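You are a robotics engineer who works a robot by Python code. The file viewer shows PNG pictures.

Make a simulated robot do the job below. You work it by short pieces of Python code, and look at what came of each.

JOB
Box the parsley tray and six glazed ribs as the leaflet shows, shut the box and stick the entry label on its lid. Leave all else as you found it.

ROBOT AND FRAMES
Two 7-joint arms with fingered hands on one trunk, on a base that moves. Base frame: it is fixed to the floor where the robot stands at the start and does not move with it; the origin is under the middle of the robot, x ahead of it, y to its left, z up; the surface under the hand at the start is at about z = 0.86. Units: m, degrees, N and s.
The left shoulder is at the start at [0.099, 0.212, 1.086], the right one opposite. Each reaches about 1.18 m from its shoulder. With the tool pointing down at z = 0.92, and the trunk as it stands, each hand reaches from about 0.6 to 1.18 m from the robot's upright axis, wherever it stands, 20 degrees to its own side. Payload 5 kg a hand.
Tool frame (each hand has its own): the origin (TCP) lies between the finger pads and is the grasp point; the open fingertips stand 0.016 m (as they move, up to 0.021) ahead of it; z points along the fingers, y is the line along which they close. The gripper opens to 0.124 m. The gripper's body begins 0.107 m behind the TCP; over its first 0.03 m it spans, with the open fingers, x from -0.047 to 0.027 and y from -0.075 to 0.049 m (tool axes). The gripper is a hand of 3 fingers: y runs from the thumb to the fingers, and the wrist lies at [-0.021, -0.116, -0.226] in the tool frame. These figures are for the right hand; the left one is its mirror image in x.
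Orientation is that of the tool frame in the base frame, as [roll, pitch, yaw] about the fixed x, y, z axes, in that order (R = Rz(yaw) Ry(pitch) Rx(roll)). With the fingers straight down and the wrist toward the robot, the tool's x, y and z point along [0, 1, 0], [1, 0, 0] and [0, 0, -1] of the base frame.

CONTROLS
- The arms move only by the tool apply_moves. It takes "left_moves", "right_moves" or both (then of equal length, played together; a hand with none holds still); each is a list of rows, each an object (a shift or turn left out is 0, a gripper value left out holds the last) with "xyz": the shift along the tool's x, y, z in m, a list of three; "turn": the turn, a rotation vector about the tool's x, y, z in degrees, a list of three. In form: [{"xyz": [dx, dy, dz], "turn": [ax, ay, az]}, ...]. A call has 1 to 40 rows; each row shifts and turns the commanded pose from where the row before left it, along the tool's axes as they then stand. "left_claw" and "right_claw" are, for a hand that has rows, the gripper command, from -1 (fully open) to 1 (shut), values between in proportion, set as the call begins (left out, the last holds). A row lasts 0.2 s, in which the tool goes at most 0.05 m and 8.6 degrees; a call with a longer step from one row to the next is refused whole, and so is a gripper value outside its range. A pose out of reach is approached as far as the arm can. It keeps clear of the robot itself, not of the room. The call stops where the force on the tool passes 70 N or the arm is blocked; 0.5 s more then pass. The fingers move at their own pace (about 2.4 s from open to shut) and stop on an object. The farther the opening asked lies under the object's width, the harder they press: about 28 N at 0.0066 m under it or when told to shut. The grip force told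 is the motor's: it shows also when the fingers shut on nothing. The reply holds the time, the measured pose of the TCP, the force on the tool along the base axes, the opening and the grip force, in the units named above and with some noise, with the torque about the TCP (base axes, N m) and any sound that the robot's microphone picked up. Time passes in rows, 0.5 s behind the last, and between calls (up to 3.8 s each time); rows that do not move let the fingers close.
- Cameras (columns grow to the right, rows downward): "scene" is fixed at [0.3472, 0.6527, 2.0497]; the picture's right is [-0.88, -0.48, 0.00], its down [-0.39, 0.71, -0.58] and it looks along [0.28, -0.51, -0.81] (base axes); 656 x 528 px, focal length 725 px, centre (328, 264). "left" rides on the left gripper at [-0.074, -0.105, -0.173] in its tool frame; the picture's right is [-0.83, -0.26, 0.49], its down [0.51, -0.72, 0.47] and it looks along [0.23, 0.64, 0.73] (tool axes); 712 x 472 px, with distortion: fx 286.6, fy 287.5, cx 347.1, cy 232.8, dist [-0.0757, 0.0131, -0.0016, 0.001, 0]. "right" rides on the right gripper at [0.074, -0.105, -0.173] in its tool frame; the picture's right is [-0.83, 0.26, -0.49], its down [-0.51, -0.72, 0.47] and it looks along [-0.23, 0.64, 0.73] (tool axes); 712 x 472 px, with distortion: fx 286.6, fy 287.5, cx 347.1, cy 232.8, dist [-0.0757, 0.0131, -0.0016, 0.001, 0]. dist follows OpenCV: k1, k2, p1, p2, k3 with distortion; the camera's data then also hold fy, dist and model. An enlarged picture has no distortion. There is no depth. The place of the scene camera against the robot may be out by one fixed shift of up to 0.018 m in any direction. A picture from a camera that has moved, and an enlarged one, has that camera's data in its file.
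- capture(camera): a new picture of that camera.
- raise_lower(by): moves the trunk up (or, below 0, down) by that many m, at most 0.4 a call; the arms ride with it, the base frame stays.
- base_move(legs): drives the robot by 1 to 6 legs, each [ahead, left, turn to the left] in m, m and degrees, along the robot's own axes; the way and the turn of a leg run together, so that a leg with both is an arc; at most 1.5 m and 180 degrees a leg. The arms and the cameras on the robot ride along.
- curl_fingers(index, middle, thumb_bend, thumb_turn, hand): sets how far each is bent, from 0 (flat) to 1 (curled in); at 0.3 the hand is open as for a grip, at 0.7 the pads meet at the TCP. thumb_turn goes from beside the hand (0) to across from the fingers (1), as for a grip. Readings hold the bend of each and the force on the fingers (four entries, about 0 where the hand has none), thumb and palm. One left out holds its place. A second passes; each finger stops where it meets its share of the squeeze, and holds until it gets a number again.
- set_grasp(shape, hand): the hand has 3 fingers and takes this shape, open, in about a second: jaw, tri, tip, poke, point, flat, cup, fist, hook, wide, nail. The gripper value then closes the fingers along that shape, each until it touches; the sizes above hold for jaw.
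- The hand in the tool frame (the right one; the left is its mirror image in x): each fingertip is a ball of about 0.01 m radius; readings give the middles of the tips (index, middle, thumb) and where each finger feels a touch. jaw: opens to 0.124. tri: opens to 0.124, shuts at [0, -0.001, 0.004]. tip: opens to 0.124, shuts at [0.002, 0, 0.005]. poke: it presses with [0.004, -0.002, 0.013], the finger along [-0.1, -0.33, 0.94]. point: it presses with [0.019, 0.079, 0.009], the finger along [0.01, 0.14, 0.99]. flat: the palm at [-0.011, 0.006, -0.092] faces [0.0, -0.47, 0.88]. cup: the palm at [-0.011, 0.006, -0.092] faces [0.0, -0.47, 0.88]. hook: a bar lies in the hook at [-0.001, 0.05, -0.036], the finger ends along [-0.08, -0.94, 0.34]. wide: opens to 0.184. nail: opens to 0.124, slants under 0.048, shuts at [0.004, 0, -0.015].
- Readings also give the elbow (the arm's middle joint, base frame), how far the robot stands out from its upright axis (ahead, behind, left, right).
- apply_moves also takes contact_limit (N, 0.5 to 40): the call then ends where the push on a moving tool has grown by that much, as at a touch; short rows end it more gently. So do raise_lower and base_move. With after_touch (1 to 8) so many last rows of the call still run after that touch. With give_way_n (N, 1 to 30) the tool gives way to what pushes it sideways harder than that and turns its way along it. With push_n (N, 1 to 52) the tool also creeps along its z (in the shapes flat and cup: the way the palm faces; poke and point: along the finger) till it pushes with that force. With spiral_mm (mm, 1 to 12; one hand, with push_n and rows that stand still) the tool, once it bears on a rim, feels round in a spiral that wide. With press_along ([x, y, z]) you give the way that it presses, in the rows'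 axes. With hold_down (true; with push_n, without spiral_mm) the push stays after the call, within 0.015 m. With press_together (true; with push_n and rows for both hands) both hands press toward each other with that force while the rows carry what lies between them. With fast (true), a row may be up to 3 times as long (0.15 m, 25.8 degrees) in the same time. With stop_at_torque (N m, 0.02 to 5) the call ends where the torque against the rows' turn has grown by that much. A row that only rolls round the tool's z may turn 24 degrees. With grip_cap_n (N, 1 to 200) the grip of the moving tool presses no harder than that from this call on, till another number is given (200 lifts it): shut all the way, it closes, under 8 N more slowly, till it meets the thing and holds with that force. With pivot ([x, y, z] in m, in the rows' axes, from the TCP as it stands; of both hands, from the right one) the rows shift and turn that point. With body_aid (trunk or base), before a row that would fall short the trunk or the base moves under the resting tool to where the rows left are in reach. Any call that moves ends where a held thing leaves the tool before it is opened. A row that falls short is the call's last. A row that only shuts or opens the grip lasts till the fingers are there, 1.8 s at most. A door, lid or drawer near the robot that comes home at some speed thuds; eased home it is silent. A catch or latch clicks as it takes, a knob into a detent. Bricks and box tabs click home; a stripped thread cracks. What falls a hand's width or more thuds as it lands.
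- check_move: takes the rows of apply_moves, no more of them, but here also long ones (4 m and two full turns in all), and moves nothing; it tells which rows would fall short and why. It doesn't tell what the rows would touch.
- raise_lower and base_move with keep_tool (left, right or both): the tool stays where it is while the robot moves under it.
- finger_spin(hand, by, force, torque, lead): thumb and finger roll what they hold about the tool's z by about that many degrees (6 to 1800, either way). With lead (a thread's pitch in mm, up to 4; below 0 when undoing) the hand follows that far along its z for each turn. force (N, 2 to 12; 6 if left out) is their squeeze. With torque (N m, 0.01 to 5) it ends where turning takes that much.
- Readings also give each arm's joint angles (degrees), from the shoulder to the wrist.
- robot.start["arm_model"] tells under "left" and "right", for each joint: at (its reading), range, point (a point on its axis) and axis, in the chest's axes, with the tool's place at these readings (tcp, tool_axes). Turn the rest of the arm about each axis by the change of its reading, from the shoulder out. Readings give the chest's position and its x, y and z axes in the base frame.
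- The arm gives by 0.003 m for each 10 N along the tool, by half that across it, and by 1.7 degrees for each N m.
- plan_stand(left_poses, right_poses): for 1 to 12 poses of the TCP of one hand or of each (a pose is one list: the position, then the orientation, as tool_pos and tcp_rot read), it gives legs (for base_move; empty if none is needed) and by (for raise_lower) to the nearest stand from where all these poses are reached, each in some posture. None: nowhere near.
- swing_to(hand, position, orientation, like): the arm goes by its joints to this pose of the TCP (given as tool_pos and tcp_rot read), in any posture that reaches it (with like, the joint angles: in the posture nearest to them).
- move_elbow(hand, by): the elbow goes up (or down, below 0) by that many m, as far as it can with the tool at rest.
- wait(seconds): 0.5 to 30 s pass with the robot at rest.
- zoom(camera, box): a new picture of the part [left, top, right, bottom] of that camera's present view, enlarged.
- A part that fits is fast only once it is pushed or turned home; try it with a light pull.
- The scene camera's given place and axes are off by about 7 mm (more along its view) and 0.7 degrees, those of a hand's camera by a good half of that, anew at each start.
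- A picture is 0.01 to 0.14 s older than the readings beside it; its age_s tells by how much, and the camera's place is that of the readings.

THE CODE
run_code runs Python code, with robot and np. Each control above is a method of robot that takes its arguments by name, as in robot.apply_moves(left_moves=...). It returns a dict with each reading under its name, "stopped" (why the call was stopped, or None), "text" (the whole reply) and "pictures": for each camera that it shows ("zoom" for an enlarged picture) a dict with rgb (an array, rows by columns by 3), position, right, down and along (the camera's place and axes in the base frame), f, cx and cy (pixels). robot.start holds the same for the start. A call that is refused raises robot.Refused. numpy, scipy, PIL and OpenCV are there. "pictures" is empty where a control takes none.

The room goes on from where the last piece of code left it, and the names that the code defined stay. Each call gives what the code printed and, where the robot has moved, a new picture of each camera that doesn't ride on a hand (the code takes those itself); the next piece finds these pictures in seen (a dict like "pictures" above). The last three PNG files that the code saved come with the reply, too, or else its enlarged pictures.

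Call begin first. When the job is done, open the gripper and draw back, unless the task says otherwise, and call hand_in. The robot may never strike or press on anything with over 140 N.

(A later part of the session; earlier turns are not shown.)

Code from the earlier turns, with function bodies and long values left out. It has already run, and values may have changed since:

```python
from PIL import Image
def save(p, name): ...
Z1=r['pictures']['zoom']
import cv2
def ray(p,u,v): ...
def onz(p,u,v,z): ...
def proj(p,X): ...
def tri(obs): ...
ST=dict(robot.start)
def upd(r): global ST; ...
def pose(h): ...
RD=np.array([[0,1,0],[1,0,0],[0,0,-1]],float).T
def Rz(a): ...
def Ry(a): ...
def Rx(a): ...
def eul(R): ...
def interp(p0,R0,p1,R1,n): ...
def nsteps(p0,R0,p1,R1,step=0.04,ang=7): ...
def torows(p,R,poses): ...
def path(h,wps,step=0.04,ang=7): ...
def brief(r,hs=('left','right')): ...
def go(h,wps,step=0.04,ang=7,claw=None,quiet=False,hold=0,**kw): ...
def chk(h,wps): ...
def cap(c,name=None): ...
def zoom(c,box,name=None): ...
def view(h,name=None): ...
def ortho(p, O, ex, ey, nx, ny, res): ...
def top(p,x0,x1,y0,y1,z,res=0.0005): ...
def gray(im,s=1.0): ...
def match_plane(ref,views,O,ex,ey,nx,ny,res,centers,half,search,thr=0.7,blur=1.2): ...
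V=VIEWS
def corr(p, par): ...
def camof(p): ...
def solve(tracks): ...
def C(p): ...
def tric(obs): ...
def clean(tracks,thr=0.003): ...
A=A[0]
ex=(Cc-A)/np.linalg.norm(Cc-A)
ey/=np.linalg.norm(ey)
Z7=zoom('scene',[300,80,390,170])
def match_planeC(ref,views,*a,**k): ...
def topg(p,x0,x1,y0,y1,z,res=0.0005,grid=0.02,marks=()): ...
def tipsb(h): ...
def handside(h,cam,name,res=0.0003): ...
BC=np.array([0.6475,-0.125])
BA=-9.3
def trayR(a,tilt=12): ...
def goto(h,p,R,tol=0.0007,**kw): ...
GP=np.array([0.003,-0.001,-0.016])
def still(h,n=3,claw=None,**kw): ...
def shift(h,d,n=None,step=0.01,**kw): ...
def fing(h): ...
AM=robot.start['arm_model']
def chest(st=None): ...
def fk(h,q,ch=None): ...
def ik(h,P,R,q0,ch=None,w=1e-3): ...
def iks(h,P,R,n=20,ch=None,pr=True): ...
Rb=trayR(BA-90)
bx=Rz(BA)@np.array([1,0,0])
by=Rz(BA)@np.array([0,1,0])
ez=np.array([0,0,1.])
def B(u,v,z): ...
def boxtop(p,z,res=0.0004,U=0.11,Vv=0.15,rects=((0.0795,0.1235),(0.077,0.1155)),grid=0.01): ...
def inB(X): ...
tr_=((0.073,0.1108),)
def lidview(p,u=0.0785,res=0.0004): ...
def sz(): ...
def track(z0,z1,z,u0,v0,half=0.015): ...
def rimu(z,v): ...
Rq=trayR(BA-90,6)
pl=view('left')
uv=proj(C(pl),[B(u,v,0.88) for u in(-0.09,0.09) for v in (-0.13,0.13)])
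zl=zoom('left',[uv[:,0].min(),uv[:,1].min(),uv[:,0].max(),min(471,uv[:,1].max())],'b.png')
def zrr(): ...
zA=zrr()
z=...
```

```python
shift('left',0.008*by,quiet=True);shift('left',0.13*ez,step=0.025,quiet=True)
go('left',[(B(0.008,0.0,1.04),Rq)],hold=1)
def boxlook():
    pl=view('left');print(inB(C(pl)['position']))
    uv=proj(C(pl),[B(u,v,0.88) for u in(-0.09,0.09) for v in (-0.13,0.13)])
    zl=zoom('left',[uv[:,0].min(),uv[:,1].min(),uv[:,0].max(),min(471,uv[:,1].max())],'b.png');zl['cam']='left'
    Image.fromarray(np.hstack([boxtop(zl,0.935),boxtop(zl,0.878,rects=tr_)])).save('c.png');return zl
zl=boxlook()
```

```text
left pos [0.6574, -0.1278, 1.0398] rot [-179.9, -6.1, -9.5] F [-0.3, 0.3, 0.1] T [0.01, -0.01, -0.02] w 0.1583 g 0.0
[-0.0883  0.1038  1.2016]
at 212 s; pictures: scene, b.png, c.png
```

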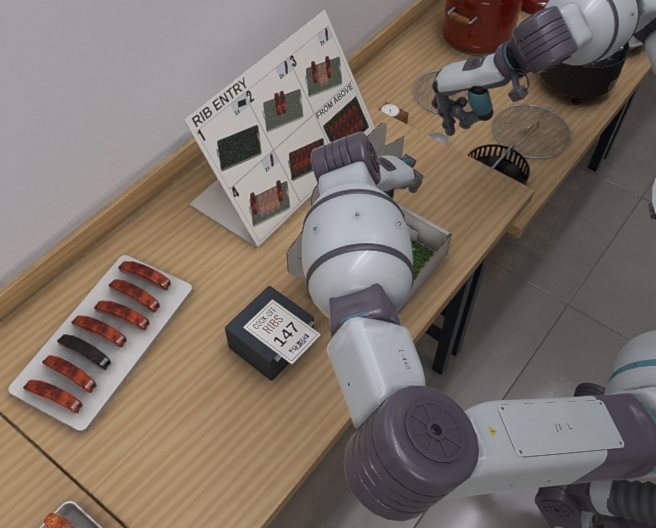

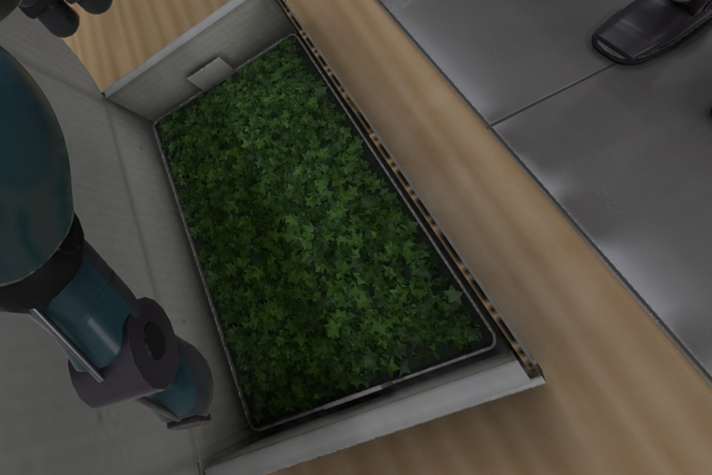

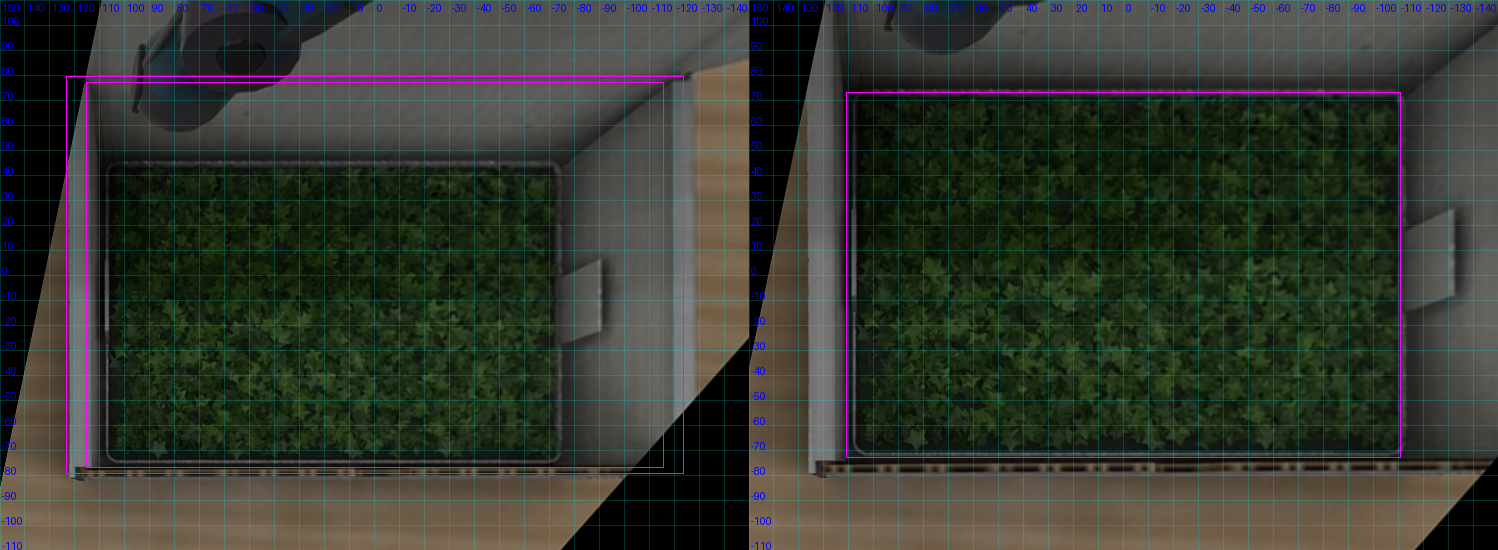

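```python
BC=BC-0.0015*by[:2]
go('left',[(B(-0.03,0.15,1.05),Rb),([0.70,0.30,1.05],Rz(-80)@RD)],quiet=True)
upd(robot.set_grasp(shape='jaw',hand='left'))
cp,cR=chest();print(cp,ST['robot x, y, heading'],ST['left_joint angles'])
Rp=trayR(-90,12)
targets=[([1.02,0.39,0.895],Rp),([1.035,0.10,0.895],Rp),([1.02,0.39,1.0],Rp),(B(0,-0.077,0.9),Rb),(B(0,0.077,0.9),Rb),(B(0,-0.077,1.0),Rb)]
for bxy in [(0,-0.18),(0,-0.05),(0.08,-0.1),(0.1,0),(0.15,-0.1),(0.1,-0.18)]:
    ch=(cp+np.array([bxy[0],bxy[1]+0.1775,0]),cR);print(bxy)
    for q0 in ([-18,117,60,107,135,-61,-71],[110,45,-55,107,100,-80,-40]):
        o=[]
        for P,R in targets:
            q,e=ik('left',np.array(P),R,q0,ch);rg=np.array(AM['left']['range'])
            o.append('%.3f/%d/%.2f'%(e,np.minimum(q-rg[:,0],rg[:,1]-q).min(),fk('left',q,ch)[2][3][2]))
        print('   ',o)
```

```text
[ 0.0833 -0.1783  1.0978] [0.0021, -0.1776, -0.3] [-16.9, 110.7, 63.4, 82.6, 135.3, -85.4, -66.9]
(0, -0.18)
    ['0.560/0/1.10', '0.315/0/1.10', '0.619/0/1.15', '0.000/7/1.22', '0.000/20/1.22', '0.000/8/1.24']
    ['0.559/6/1.10', '0.035/6/1.10', '0.617/6/1.15', '0.000/26/0.96', '0.000/28/0.98', '0.000/29/1.03']
(0, -0.05)
    ['0.283/0/1.10', '0.509/0/1.09', '0.344/0/1.15', '0.325/0/1.10', '0.000/8/1.22', '0.347/0/1.18']
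    ['0.225/6/1.10', '0.000/24/1.07', '0.284/6/1.16', '0.000/33/1.02', '0.000/30/0.97', '0.000/35/1.09']
(0.08, -0.1)
    ['0.000/6/1.13', '0.000/0/1.17', '0.000/2/1.18', '0.000/1/1.17', '0.000/16/1.24', '0.000/1/1.26']
    ['0.000/16/1.05', '0.000/33/1.01', '0.000/13/1.13', '0.000/19/0.97', '0.000/17/0.97', '0.000/21/1.07']
(0.1, 0)
    ['0.000/12/1.16', '0.064/0/1.10', '0.000/10/1.20', '0.590/0/1.10', '0.000/6/1.23', '0.593/0/1.19']
    ['0.000/20/0.99', '0.000/37/1.01', '0.000/19/1.07', '0.000/23/1.04', '0.000/17/0.96', '0.000/26/1.12']
(0.15, -0.1)
    ['0.000/13/1.18', '0.000/8/1.19', '0.000/14/1.22', '0.000/1/1.20', '0.000/7/1.24', '0.000/1/1.28']
    ['0.000/15/0.98', '0.000/35/0.99', '0.000/12/1.05', '0.000/10/0.95', '0.000/7/0.97', '0.000/12/1.06']
(0.1, -0.18)
    ['0.020/1/1.10', '0.000/6/1.17', '0.082/1/1.16', '0.000/9/1.25', '0.000/14/1.22', '0.000/11/1.27']
    ['0.020/6/1.10', '0.000/28/1.00', '0.082/6/1.16', '0.000/12/0.96', '0.000/14/0.99', '0.000/15/1.03']
at 216 s; pictures: scene
```

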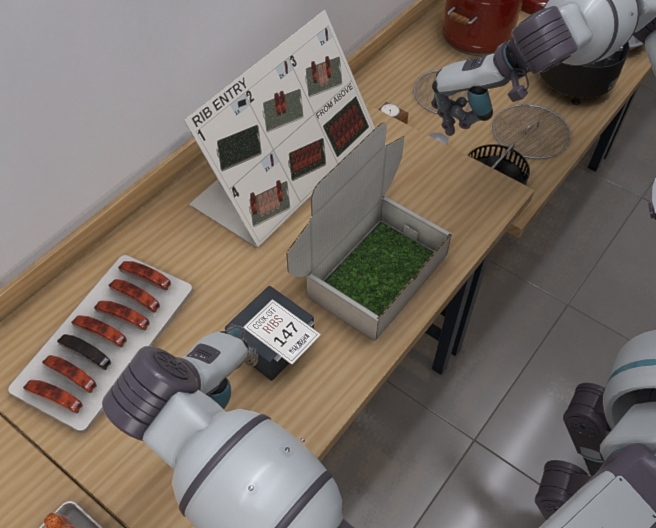

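```python
go('left',[([0.64,0.36,1.17],Rz(-80)@RD)],quiet=True)
r=upd(robot.base_move(legs=[[0.0,0.12,0],[0.09,0,0]],keep_tool='right'));brief(r);print(r['robot x, y, heading'],r['left_joint angles'],r['right_joint angles'])
P,R=pose('left');P=np.array([0.72,0.42,1.15])
q,e=ik('left',P,R,[130,50,-80,107,105,-75,-45]);print(q,e,fk('left',q)[2][3])
r=upd(robot.swing_to(hand='left',position=[float(x) for x in P],orientation=[float(x) for x in eul(R)],like=[float(x) for x in q]));brief(r,('left',));print(r['left_joint angles'],r['left_elbow'])
```

```text
left pos [0.7315, 0.4831, 1.1699] rot [179.8, 0.1, 10.3] F [-0.3, 0.9, 0.2] T [-0.03, -0.04, -0.05] w 0.1241 g 0.2
right pos [0.6204, -0.3589, 1.0792] rot [-179.9, -0.1, 89.7] F [-0.1, -0.7, 0.1] T [-0.01, 0.0, -0.02] w 0.0 g 0.1
[0.0925, -0.0541, -0.3] [-7.3, 109.0, 66.3, 76.6, 135.8, -100.3, -64.3] [141.0, 79.8, -69.2, 137.8, 86.7, -92.2, 57.5]
[ 139.4464   73.2319  -70.7633   87.3281  126.6322 -101.6442  -50.9853] 3.663359955422051e-07 [0.3516 0.6039 1.1385]
left pos [0.7213, 0.4201, 1.1506] rot [179.5, -0.1, 10.2] F [0.1, -0.4, 0.0] T [0.03, 0.02, 0.04] w 0.1241 g 0.1
[121.5, 71.5, -50.6, 88.3, 121.7, -104.5, -49.1] [0.3652, 0.6016, 1.1145]
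at 232 s; pictures: scene
```

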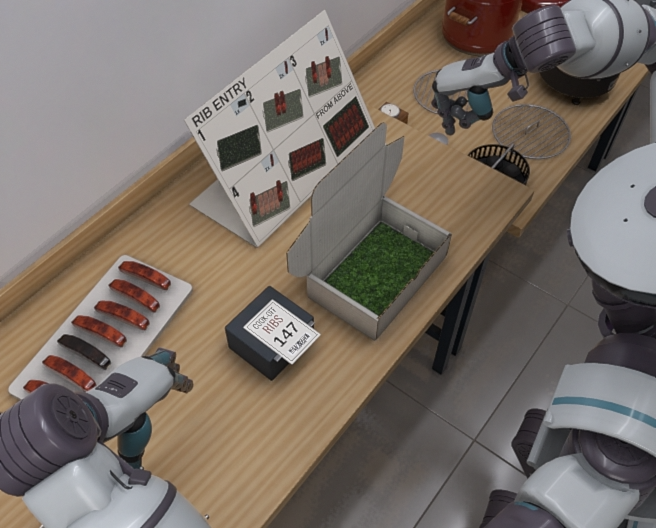

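```python
W=[([0.88,0.36,1.06],Rp),([1.02,0.33,1.0],Rp)]
print(chk('left',W))
go('left',W,hold=1,claw=0.25);print(ST['left_joint angles'],ST['left_elbow'])
PA=view('left','a.png')
uv=proj(C(PA),[[x,y,0.89] for x in(0.94,1.11) for y in (0.07,0.42)]);print(uv)
go('left',[([0.93,0.30,1.0],Rz(-75)@RD@Ry(12))],hold=1);print(ST['left_joint angles'],ST['left_elbow'])
PB=view('left','b.png')
```

```text
every row is in reach
left fingertips at the last pose, as now bent (base frame): [[1.011, 0.259, 0.992], [1.035, 0.259, 0.996], [1.019, 0.403, 0.996]]
left pos [1.0161, 0.3306, 0.997] rot [-179.7, -11.8, 0.0] F [-0.5, -0.6, -0.5] T [0.01, -0.02, -0.01] w 0.0469 g 0.1
[120.4, 40.6, -56.3, 50.4, 102.3, -94.2, -81.6] [0.5665, 0.4469, 1.0846]
[[376.8378 130.5976]
 [535.4701 375.1909]
 [301.3235 203.0078]
 [363.0161 446.5663]]
left pos [0.9308, 0.3004, 0.9998] rot [179.9, -12.0, 14.9] F [0.9, -0.6, -0.2] T [0.03, 0.01, 0.0] w 0.0469 g 0.0
[114.3, 54.5, -54.5, 81.7, 101.0, -82.4, -53.1] [0.4871, 0.5285, 1.0493]
at 235 s; pictures: scene, a.png, b.png
```

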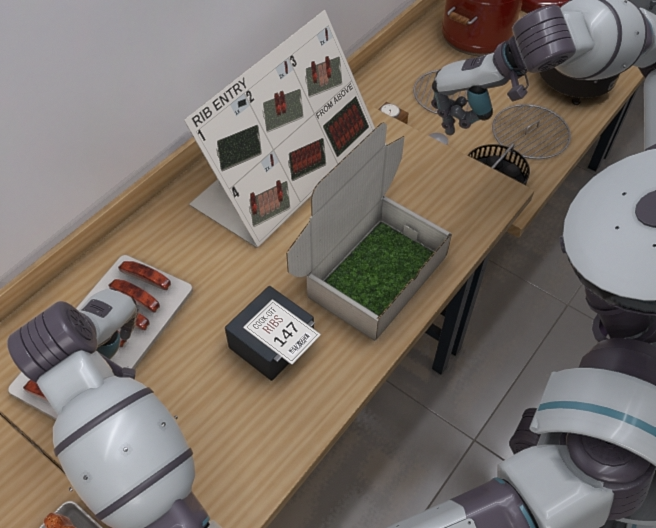

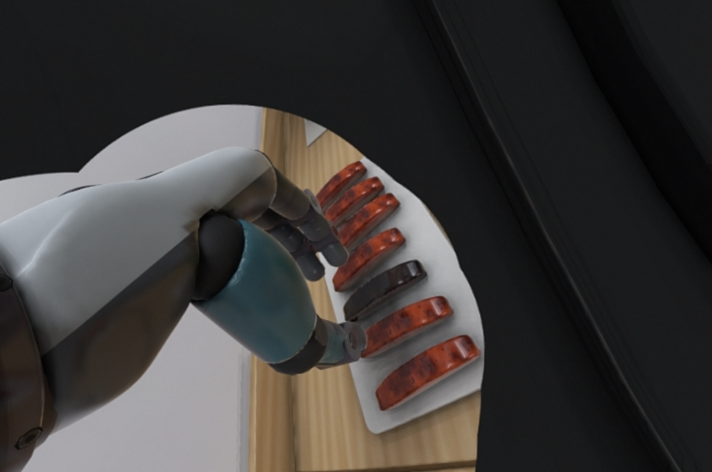

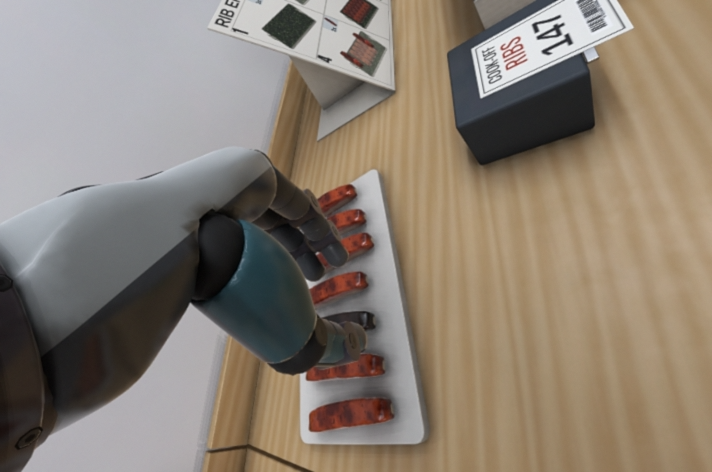

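```python
PBz=zoom('left',[290,330,440,460],'a.png');PBz['cam']='left'
go('left',[([0.88,0.40,0.99],Rz(-30)@RD)],hold=1,claw=-1)
PC=view('left')
uv=proj(C(PC),[[x,y,0.89] for x in(0.94,1.11) for y in (0.07,0.29)]);print(uv)
PCz=zoom('left',[uv[:,0].min(),uv[:,1].min(),uv[:,0].max(),uv[:,1].max()],'b.png');PCz['cam']='left'
Z1b=zoom('scene',[85,245,195,345]);Z1b['cam']='scene'
def zfit(pa,pb,x,y,hx=0.008,hy=0.007,zs=np.arange(0.87,0.91,0.0005)):
    best=[]
    for z in zs:
        a=top(C(pa),x-hx,x+hx,y-hy,y+hy,z,0.0004)[...,0].astype('f4');b=top(C(pb),x-hx,x+hx,y-hy,y+hy,z,0.0004)[...,0].astype('f4')
        a=cv2.GaussianBlur(a,(0,0),1.5);b=cv2.GaussianBlur(b,(0,0),1.5)
        best.append(np.corrcoef(a.ravel(),b.ravel())[0,1])
    i=int(np.argmax(best));return round(zs[i],4),round(best[i],2)
for x in np.arange(0.975,1.08,0.012): print(round(x,3),zfit(Z1,PBz,x,0.386))
Image.fromarray(np.vstack([np.hstack([topg(Z1,0.94,1.12,0.06,0.43,z,0.0005,0.01),topg(PB if z>0.9 else PBz,0.94,1.12,0.06,0.43,z,0.0005,0.01)]) for z in (0.872,0.896)])).save('c.png')
```

```text
left pos [0.8792, 0.4012, 0.9908] rot [179.9, 0.2, 60.3] F [0.4, 0.2, -0.4] T [0.01, -0.04, 0.0] w 0.1171 g 0.0
[[497.505   86.0509]
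 [403.5247 218.363 ]
 [399.4274  81.4244]
 [320.3507 181.0947]]
0.975 (np.float64(0.87), np.float64(0.74))
0.987 (np.float64(0.8955), np.float64(0.73))
0.999 (np.float64(0.9015), np.float64(0.85))
1.011 (np.float64(0.893), np.float64(0.92))
1.023 (np.float64(0.897), np.float64(0.95))
1.035 (np.float64(0.897), np.float64(0.94))
1.047 (np.float64(0.8965), np.float64(0.84))
1.059 (np.float64(0.8955), np.float64(0.95))
1.071 (np.float64(0.87), np.float64(0.45))
at 238 s; pictures: scene, a.png, b.png, c.png
```

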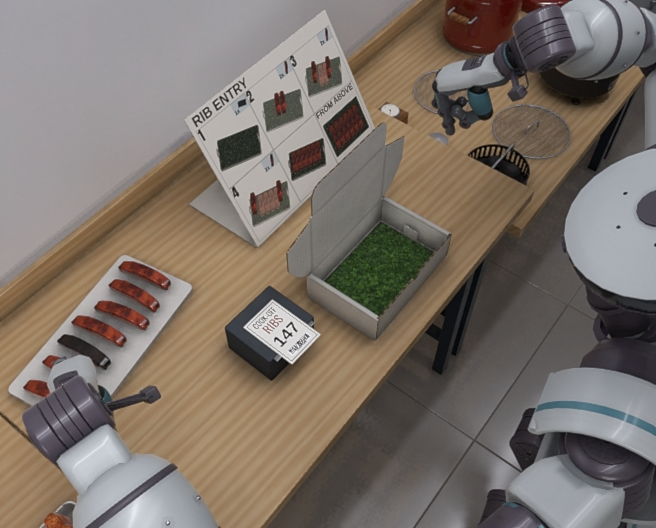

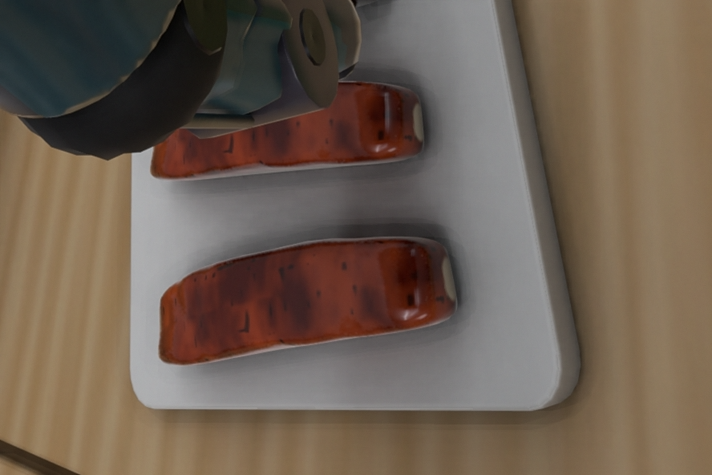

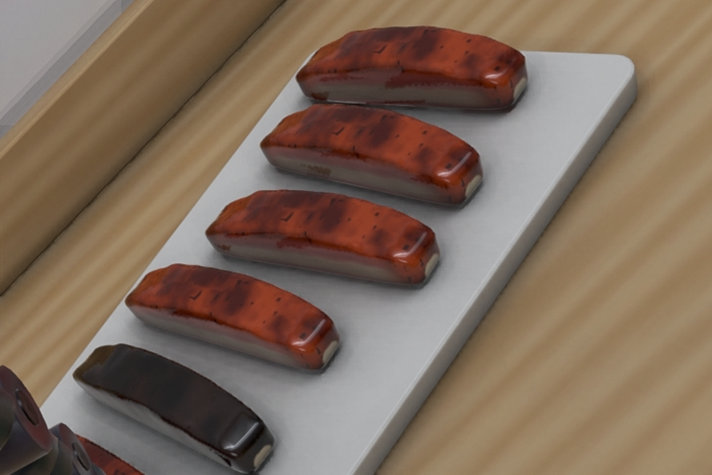

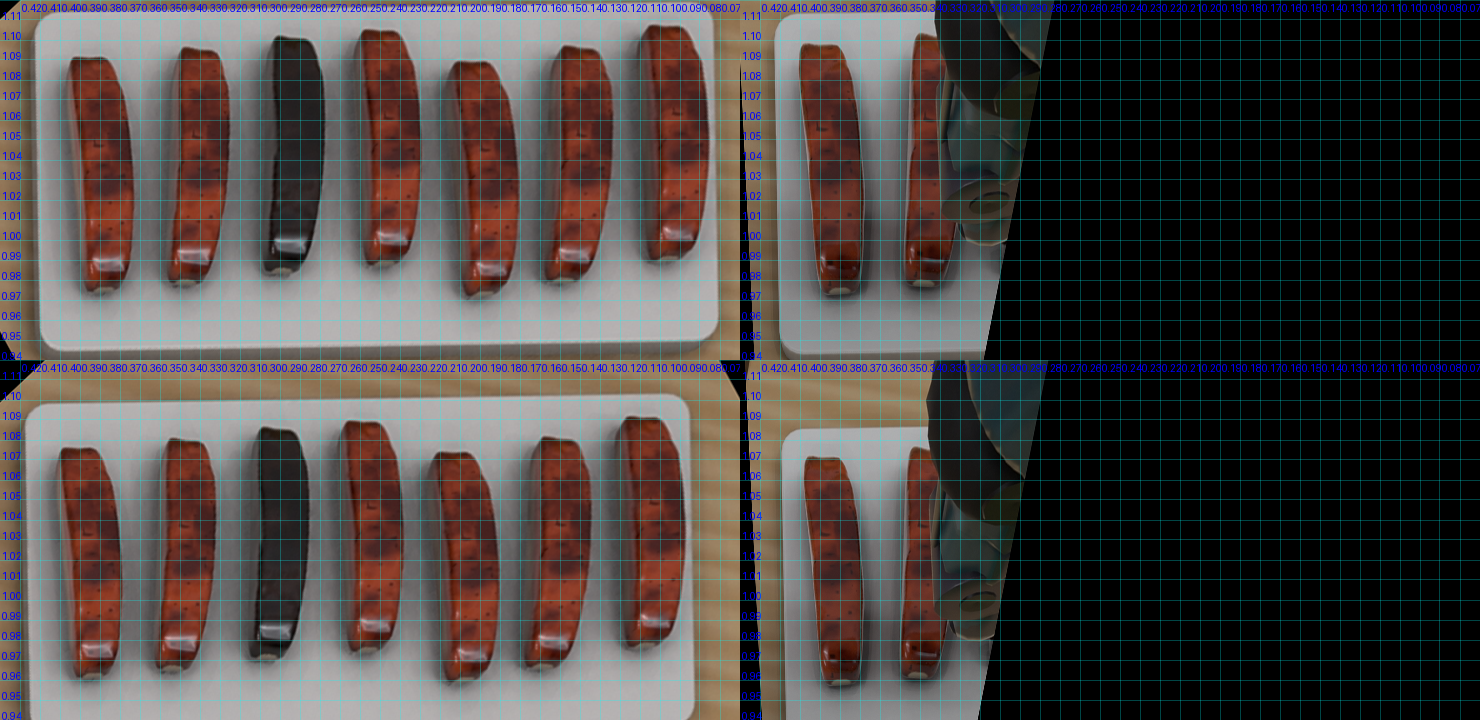

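```python
lf=ortho(C(Z7),A+ex*0.27+ey*0.16,ex,ey,1000,900,0.00015)
red=lf[...,0].astype(int)-lf[...,1]
row=(cv2.GaussianBlur(red.astype('f4'),(0,0),1.5)>12)
from scipy import ndimage as ndi
lab,n=ndi.label(row)
for s in ndi.find_objects(lab):
    if s[0].stop-s[0].start>300: print(s[0].start,s[0].stop,s[1].start,s[1].stop, ((s[1].start+s[1].stop)/2-464.5)*0.2215/805, ((s[0].start+s[0].stop)/2-495)*0.2215/805)
sc=0.2215/805
RES=0.0005
def tmpl(ang):
    cx,cy=413,495
    M=cv2.getRotationMatrix2D((cx,cy),ang,sc/RES);M[:,2]+=np.array([40,125])-np.array([cx,cy])
    m=np.zeros(lf.shape[:2],'u1');m[lab==lab[495,413]]=255
    t=cv2.warpAffine(cv2.GaussianBlur(lf,(0,0),1.0),M,(81,251));mk=cv2.warpAffine(m,M,(81,251))
    return t,mk
def feat(im):
    f=im.astype('f4');return cv2.GaussianBlur(np.log(f[...,0]+15),(0,0),1.5)
TM={}
for a in np.arange(-20,20.1,0.5):
    t,mk=tmpl(a);mk=cv2.erode(mk,np.ones((9,9),'u1'));mk[:45]=0;mk[-50:]=0;TM[a]=(feat(t),(mk>128).astype('f4'))
def ribpose(p,x,y,z,yaw0=0,sx=0.014,sy=0.012,amax=12):
    e1=Rz(yaw0)@np.array([1,0,0]);e2=Rz(yaw0)@np.array([0,1,0])
    nx=81+2*int(sy/RES);ny=251+2*int(sx/RES)
    O=np.array([x,y,z])+e1*(ny//2)*RES+e2*(nx//2)*RES
    g=feat(ortho(C(p),O,-e2,-e1,nx,ny,RES));best=(-2,)
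    for a,(t,mk) in TM.items():
        if abs(a)>amax: continue
        m=cv2.matchTemplate(g,t,cv2.TM_CCOEFF_NORMED,mask=mk);_,mx,_,(i,j)=cv2.minMaxLoc(np.nan_to_num(m))
        if mx>best[0]: best=(mx,a,i,j)
    mx,a,i,j=best
    return O-e2*(i+40)*RES-e1*(j+125)*RES, yaw0+a, round(mx,2)
RB=[]
for x,y in [(1.037,0.107),(1.027,0.155),(1.02,0.203),(1.035,0.249),(1.027,0.343),(1.022,0.39)]:
    rp=ribpose(Z1,x,y,0.896);RB.append(rp);print(rp,ribpose(V[4],x,y,0.896),ribpose(PCz if y<0.3 else PBz,x,y,0.896))
def ribout(c,a):
    R=Rz(a);return [c+R@np.array([s*0.0555,t*0.0125,0]) for s,t in((1,1),(1,-1),(-1,-1),(-1,1),(1,1))]
Image.fromarray(topg(Z1,0.94,1.12,0.06,0.43,0.896,0.0003,0,[ribout(c,a) for c,a,_ in RB])).save('a.png')
```

```text
11 856 0 1000 0.009768012422360249 -0.016922049689440992
278 680 685 781 0.07387919254658384 -0.004402484472049689
279 680 575 671 0.04361211180124224 -0.004264906832298136
280 681 244 340 -0.047464285714285716 -0.003989751552795031
280 681 354 450 -0.0171972049689441 -0.003989751552795031
280 680 465 560 0.013207453416149068 -0.0041273291925465845
281 682 134 229 -0.07786894409937888 -0.0037145962732919257
(array([1.04 , 0.096, 0.896]), np.float64(3.0), 0.96) (array([1.041, 0.095, 0.896]), np.float64(2.0), 0.89) (array([1.0405, 0.0955, 0.896 ]), np.float64(5.0), 0.92)
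(array([1.029 , 0.1435, 0.896 ]), np.float64(-2.5), 0.96) (array([1.03 , 0.143, 0.896]), np.float64(-2.5), 0.9) (array([1.029, 0.144, 0.896]), np.float64(-1.5), 0.92)
(array([1.0225, 0.191 , 0.896 ]), np.float64(5.0), 0.93) (array([1.0235, 0.191 , 0.896 ]), np.float64(5.0), 0.83) (array([1.023, 0.191, 0.896]), np.float64(5.0), 0.91)
(array([1.038, 0.237, 0.896]), np.float64(3.5), 0.96) (array([1.0395, 0.237 , 0.896 ]), np.float64(3.5), 0.93) (array([1.0385, 0.2375, 0.896 ]), np.float64(4.0), 0.93)
(array([1.028 , 0.3315, 0.896 ]), np.float64(-1.5), 0.97) (array([1.0295, 0.332 , 0.896 ]), np.float64(-1.5), 0.94) (array([1.0265, 0.3335, 0.896 ]), np.float64(-9.0), 0.45)
(array([1.025 , 0.3785, 0.896 ]), np.float64(5.0), 0.97) (array([1.0265, 0.3795, 0.896 ]), np.float64(5.0), 0.95) (array([1.024 , 0.3795, 0.896 ]), np.float64(5.0), 0.89)
at 238 s; pictures: a.png
```

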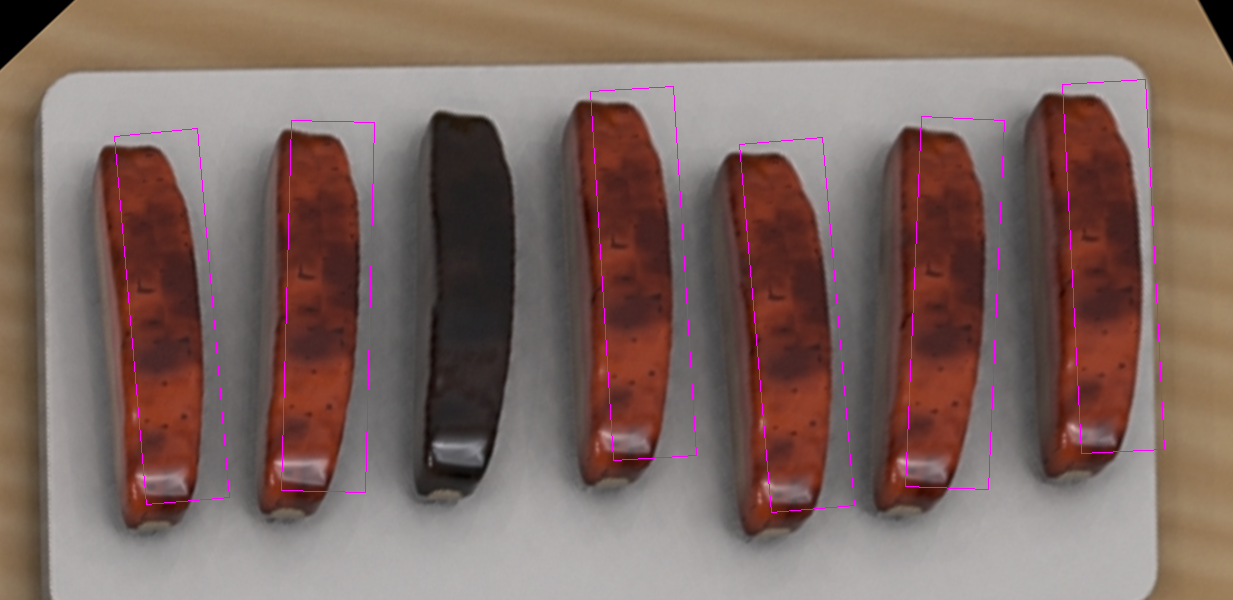

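```python
def tmpl(ang):
    cx,cy=402,480.5
    M=cv2.getRotationMatrix2D((cx,cy),ang,sc/RES);M[:,2]+=np.array([40,125])-np.array([cx,cy])
    m=np.zeros(lf.shape[:2],'u1');m[lab==lab[480,402]]=255
    t=cv2.warpAffine(cv2.GaussianBlur(lf,(0,0),1.0),M,(81,251));mk=cv2.warpAffine(m,M,(81,251))
    return t,mk
for a in np.arange(-20,20.1,0.5):
    t,mk=tmpl(a);mk=cv2.erode(mk,np.ones((9,9),'u1'));mk[:45]=0;mk[-50:]=0;TM[a]=(feat(t),(mk>128).astype('f4'))
RB=[]
for x,y in [(1.037,0.1),(1.027,0.148),(1.02,0.195),(1.035,0.241),(1.027,0.336),(1.022,0.383)]:
    rp=ribpose(Z1,x,y,0.896);r2=ribpose(V[4],x,y,0.896);RB.append(((rp[0]+r2[0])/2,(rp[1]+r2[1])/2,rp[2]));print(RB[-1])
Image.fromarray(topg(Z1,0.94,1.12,0.06,0.43,0.896,0.0003,0,[ribout(c,a) for c,a,_ in RB])).save('a.png')
Image.fromarray(topg(PBz,0.94,1.12,0.31,0.43,0.890,0.0003,0.01,[ribout(c,a) for c,a,_ in RB])).save('b.png')
```

```text
(array([1.0448, 0.0975, 0.896 ]), np.float64(4.75), 0.96)
(array([1.0337, 0.145 , 0.896 ]), np.float64(-1.25), 0.96)
(array([1.0272, 0.1923, 0.896 ]), np.float64(6.0), 0.96)
(array([1.0427, 0.24  , 0.896 ]), np.float64(4.25), 0.96)
(array([1.033 , 0.3347, 0.896 ]), np.float64(-1.5), 0.97)
(array([1.0292, 0.3825, 0.896 ]), np.float64(4.75), 0.97)
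at 238 s; pictures: a.png, b.png
```

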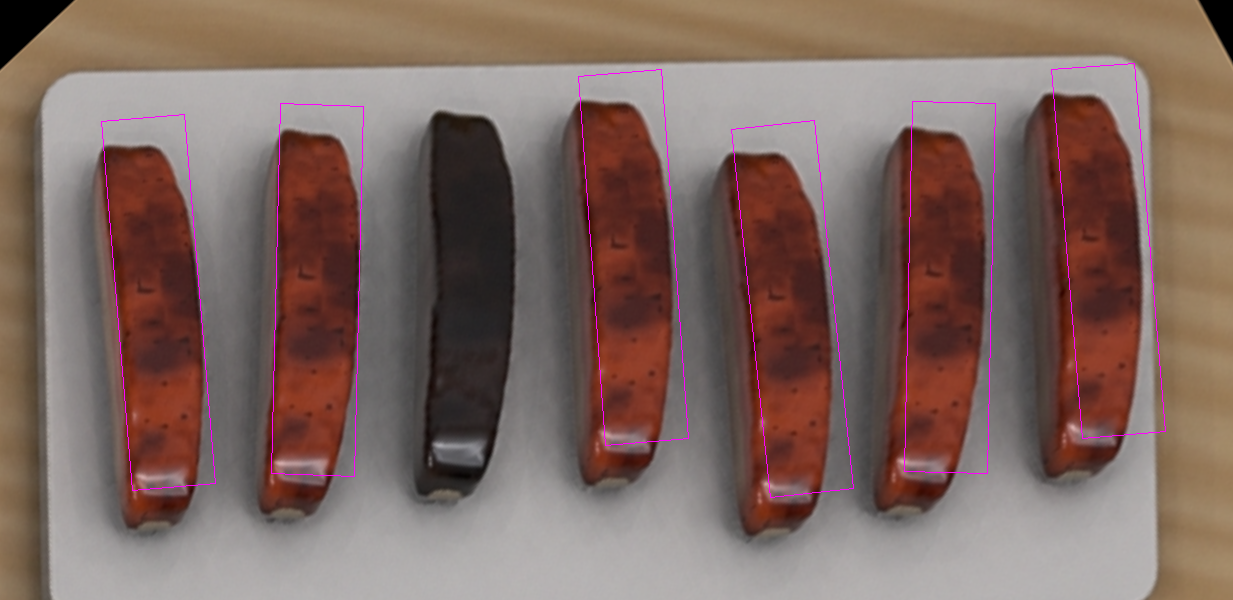

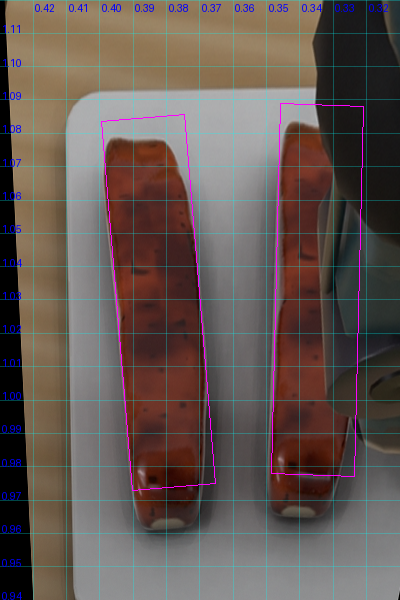

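```python
RB=[(c-0.003*np.array([1,0,0]),a) for c,a,_ in RB]
upd(robot.set_grasp(shape='tip',hand='left'))
def cl(w): return 1-2*w/0.124
GT=np.array([-0.001,0,0.0045])
def ribR(yaw,roll=0,lean=10):
    # roll>0: top of the hand goes to the right (-y of rib frame)
    return Rz(yaw)@Rx(roll)@Rz(-90)@RD@Ry(lean)
c,a=RB[0]
W=[([0.95,0.25,1.02],ribR(0)),(np.array([c[0],c[1],0.96])-ribR(a)@GT,ribR(a))]
go('left',W,claw=cl(0.032),hold=2);fing('left');print(ST['left_joint angles'],ST['left_elbow'])
r=upd(robot.move_elbow(hand='left',by=0.12));brief(r,('left',));print(ST['left_joint angles'],ST['left_elbow'])
view('left','a.png');
```

```text
left pos [1.0409, 0.0971, 0.9657] rot [-179.9, -9.9, 4.9] F [1.6, 0.2, -0.1] T [0.01, -0.01, 0.0] w 0.0315 g 0.0
left tip [0.59, 0.93, 0.6, 1.0] [[-0.0006, 0.0254, 0.0055], [0.013, -0.0046, -0.0572], [-0.0002, -0.0266, 0.0037]] w 0.0315 ff [0.0, 0.0, 0.0, 0.0, 0.1, 0.0] touch None
[118.3, 29.1, -58.8, 60.2, 96.5, -82.4, -59.9] [0.6209, 0.3593, 1.0543]
left pos [1.0413, 0.0961, 0.9714] rot [179.7, -10.5, 4.8] F [0.8, -0.4, 4.0] T [0.12, 0.1, 0.04] w 0.0317 g 0.1
[136.0, 32.1, -99.3, 59.8, 128.6, -65.1, -67.7] [0.6049, 0.3796, 1.1769]
at 246 s; pictures: scene, a.png
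```

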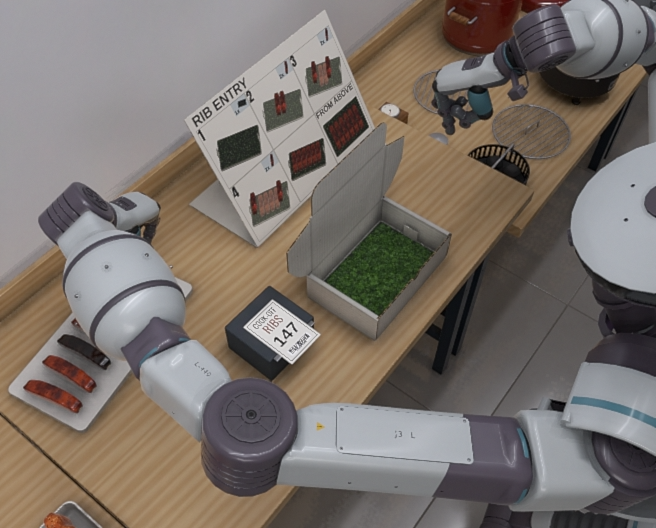

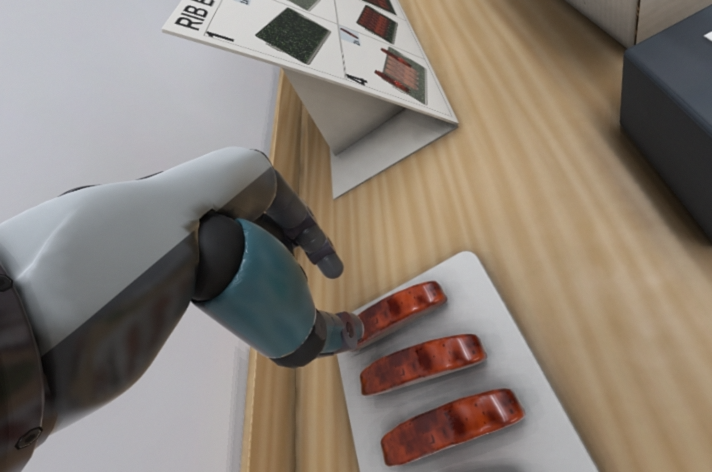

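```python
def at(h,G,R,**k): return goto(h,np.array(G)-R@GT,R,**k)
Rg=ribR(a-1,3)
at('left',[c[0],c[1]-0.002,0.925],Rg,step=0.015);print(ST['left_elbow'])
p=view('left');print(ribpose(p,RB[1][0][0],RB[1][0][1],0.896),RB[1],ribpose(p,RB[2][0][0],RB[2][0][1],0.896),RB[2])
at('left',[c[0],c[1]-0.002,0.903],Rg,step=0.005,contact_limit=2.5);fing('left');print(tipsb('left'))
zoom('left',[290,220,480,400],'a.png');
```

```text
left pos [1.0418, 0.0944, 0.9306] rot [-176.9, -10.0, 3.3] F [0.7, -0.2, 0.5] T [0.01, 0.0, 0.0] w 0.0316 g 0.1
[0.6097, 0.3746, 1.1604]
(array([1.0333, 0.146 , 0.896 ]), np.float64(-2.5), 0.89) (array([1.0308, 0.145 , 0.896 ]), np.float64(-1.25)) (array([1.0258, 0.1943, 0.896 ]), np.float64(5.0), 0.95) (array([1.0243, 0.1923, 0.896 ]), np.float64(6.0))
left pos [1.0433, 0.0945, 0.9096] rot [-176.8, -10.3, 2.9] F [0.8, 1.4, 0.0] T [-0.01, 0.01, -0.01] w 0.0316 g 0.0
left tip [0.59, 0.93, 0.6, 1.0] [[-0.0006, 0.0254, 0.0055], [0.013, -0.0046, -0.0572], [-0.0002, -0.0266, 0.0037]] w 0.0316 ff [0.1, 0.0, 0.0, 0.1, 0.1, 0.0] touch None
[[1.0452 0.0695 0.9027]
 [1.0458 0.096  0.9684]
 [1.0421 0.1212 0.9074]]
at 252 s; pictures: scene, a.png
```

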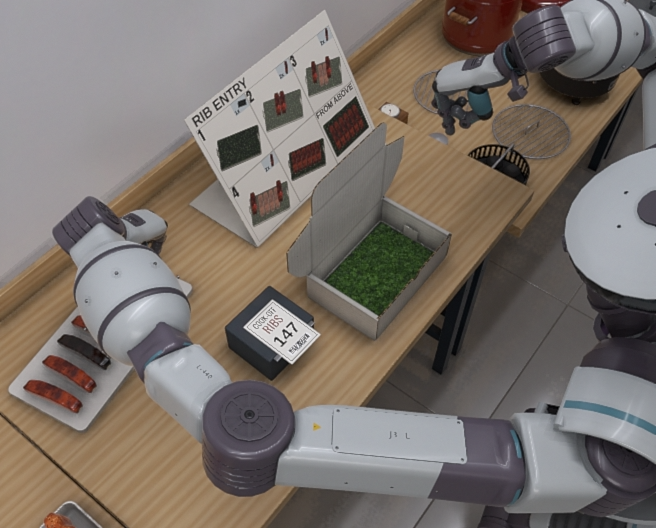

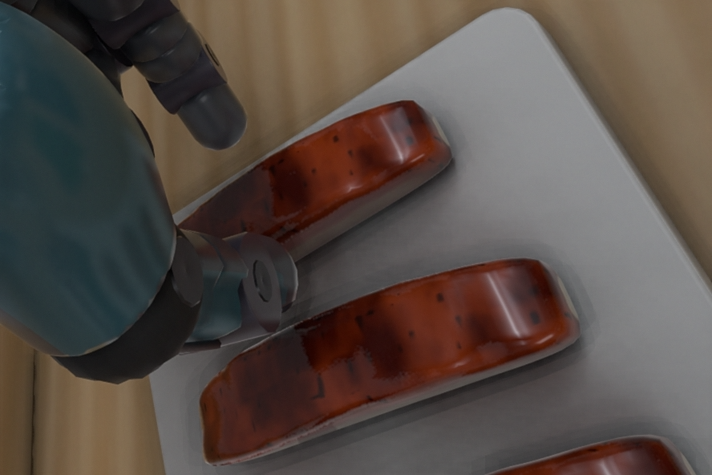

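```python
Rg=ribR(a-1,0)
r=at('left',[c[0],c[1]-0.002,0.900],Rg,step=0.003,ang=1.5,contact_limit=2.5);fing('left')
r=shift('left',[0,0,0.890-tipsb('left')[[0,2]].mean(0)[2]],step=0.002,contact_limit=2.5);fing('left');print(tipsb('left'))
zoom('left',[290,220,480,400],'a.png');
```

```text
left pos [1.0429, 0.0933, 0.9049] rot [179.7, -10.1, 3.8] F [0.5, -1.0, -0.9] T [-0.02, 0.0, 0.0] w 0.0316 g 0.0
left tip [0.59, 0.93, 0.6, 1.0] [[-0.0006, 0.0254, 0.0055], [0.013, -0.0046, -0.0572], [-0.0002, -0.0266, 0.0037]] w 0.0316 ff [0.1, 0.1, 0.0, 0.1, 0.1, 0.0] touch None
left pos [1.0433, 0.0943, 0.8933] rot [179.7, -10.1, 3.8] F [-0.5, 0.3, -1.3] T [-0.03, 0.01, 0.0] w 0.0316 g 0.1
left tip [0.59, 0.93, 0.6, 1.0] [[-0.0006, 0.0254, 0.0055], [0.013, -0.0046, -0.0572], [-0.0002, -0.0266, 0.0037]] w 0.0316 ff [0.0, 0.0, 0.1, 0.0, 0.1, 0.1] touch None
[[1.0453 0.069  0.8879]
 [1.0457 0.0994 0.9519]
 [1.042  0.1209 0.8895]]
at 256 s; pictures: scene, a.png
```

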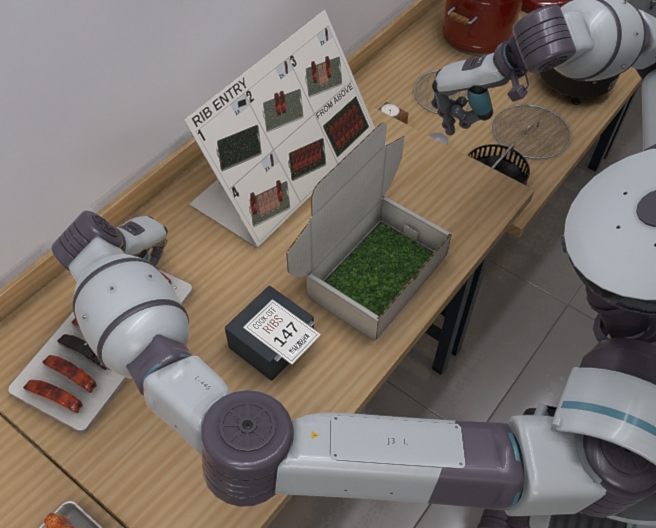

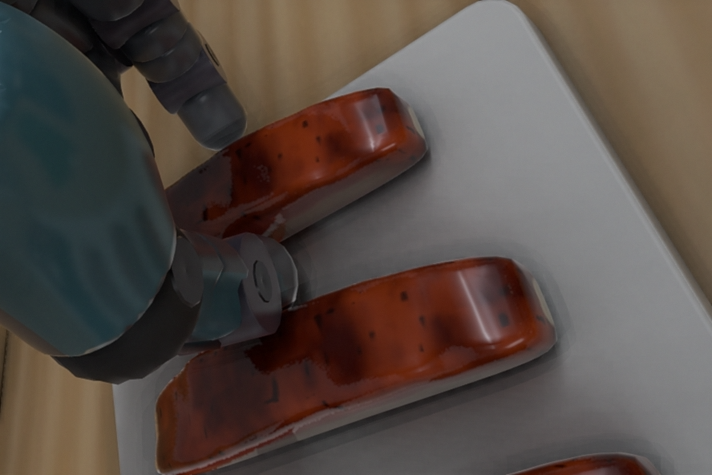

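```python
still('left',6,claw=1,grip_cap_n=6);fing('left');brief(ST,('left',))
PICK=pose('left')
zA=zoom('left',[290,220,480,400],'a.png');zA['cam']='left'
shift('left',[0,0,0.03],step=0.006,hold=2);fing('left')
zB=zoom('left',[290,220,480,400],'b.png');zB['cam']='left'
```

```text
left tip [0.63, 1.0, 0.63, 1.0] [[-0.002, 0.0187, 0.005], [0.0127, -0.0038, -0.0699], [-0.0005, -0.022, 0.0048]] w 0.0216 ff [5.4, 0.0, 0.0, 0.1, 5.7, 0.0] touch [[-0.0019, 0.0127, 0.0042], None, [-0.0008, -0.012, 0.0043]]
left pos [1.0434, 0.0945, 0.8932] rot [179.8, -10.1, 3.8] F [0.0, -1.1, 0.8] T [0.02, 0.02, 0.01] w 0.0216 g 5.7
left pos [1.0427, 0.0945, 0.9231] rot [179.7, -10.1, 3.8] F [0.2, -0.5, -0.7] T [-0.01, -0.02, 0.03] w 0.0215 g 6.6
left tip [0.63, 1.0, 0.63, 1.0] [[-0.002, 0.0187, 0.005], [0.0127, -0.003, -0.0705], [-0.0005, -0.022, 0.0048]] w 0.0215 ff [5.4, 0.0, 0.0, 0.1, 5.3, 0.1] touch [[-0.0025, 0.0127, 0.0059], None, [-0.0011, -0.0129, 0.0034]]
at 260 s; pictures: scene, a.png, b.png
```

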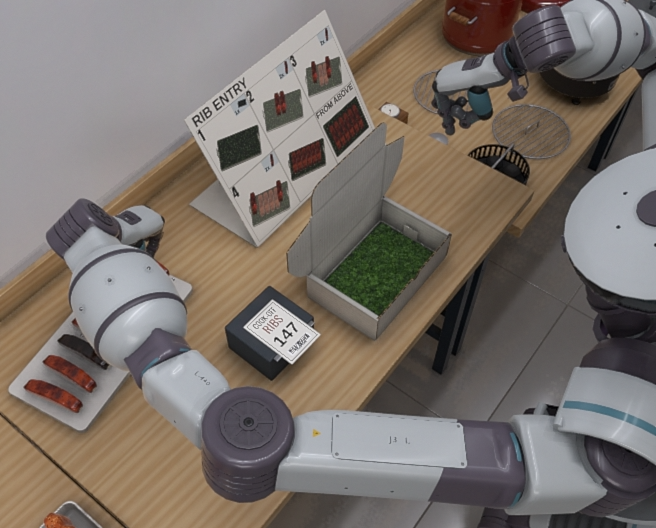

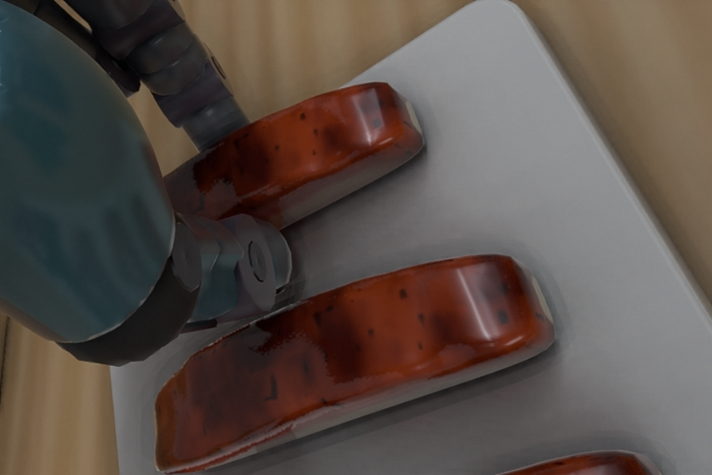

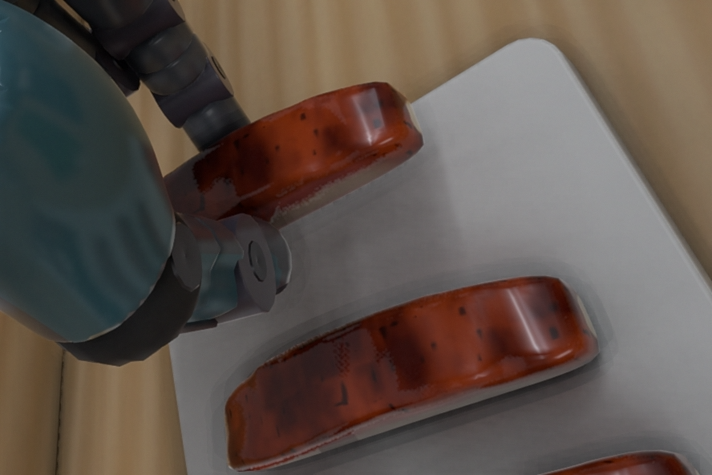

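```python
def hold_frame(c,a):
    P,R=PICK
    mid=P+R@GT
    n=Rz(a)@np.array([0,1,0]);c2=np.array(c)+n*((mid-c)@n);c2[2]=0.872
    return R.T@(c2-P), R.T@Rz(a)
HF=hold_frame(c,a-0.5);print(HF[0])
def ribpose_to_tool(cb,yaw,roll=0):
    # cb: bottom centre of rib; roll>0: top to the right
    Rr=Rz(yaw)@Rx(roll);R=Rr@HF[1].T
    return np.array(cb)-R@HF[0],R
TU,TV=0.0015,-0.0005
def carry(v,z=0.945):
    P,R=pose('left')
    W=[(np.array([P[0],P[1],0.99]),R),ribpose_to_tool([0.84,0.22,0.975],-5),ribpose_to_tool(B(-0.02,0.27,0.975),BA),ribpose_to_tool(B(-0.012,v,0.975),BA)]
    t=chk('left',W)
    if 'every row' not in t: print(t);return False
    go('left',W,step=0.035,quiet=True)
    goto('left',*ribpose_to_tool(B(TU,v,z),BA),step=0.015);print(ST['left_joint angles'],ST['left_elbow']);fing('left');return True
carry(TV+0.0152)
zr=zrr();save(zr,'a.png');zoom('left',[290,220,480,400],'b.png');
```

```text
[-0.0051 -0.      0.0206]
left pos [0.6535, -0.1113, 0.9656] rot [179.6, -10.1, -9.5] F [-0.8, -0.3, -1.6] T [0.01, 0.02, -0.02] w 0.0216 g 5.9
[149.4, 39.8, -102.7, 123.6, 111.9, -44.3, -24.9] [0.5484, 0.4342, 1.2381]
left tip [0.63, 1.0, 0.63, 1.0] [[-0.002, 0.0187, 0.005], [0.0127, -0.003, -0.0705], [-0.0005, -0.022, 0.0048]] w 0.0216 ff [5.5, 0.0, 0.1, 0.0, 5.4, 0.0] touch [[-0.002, 0.0122, 0.005], None, [-0.0012, -0.0125, 0.004]]
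at 268 s; pictures: scene, a.png, b.png
```

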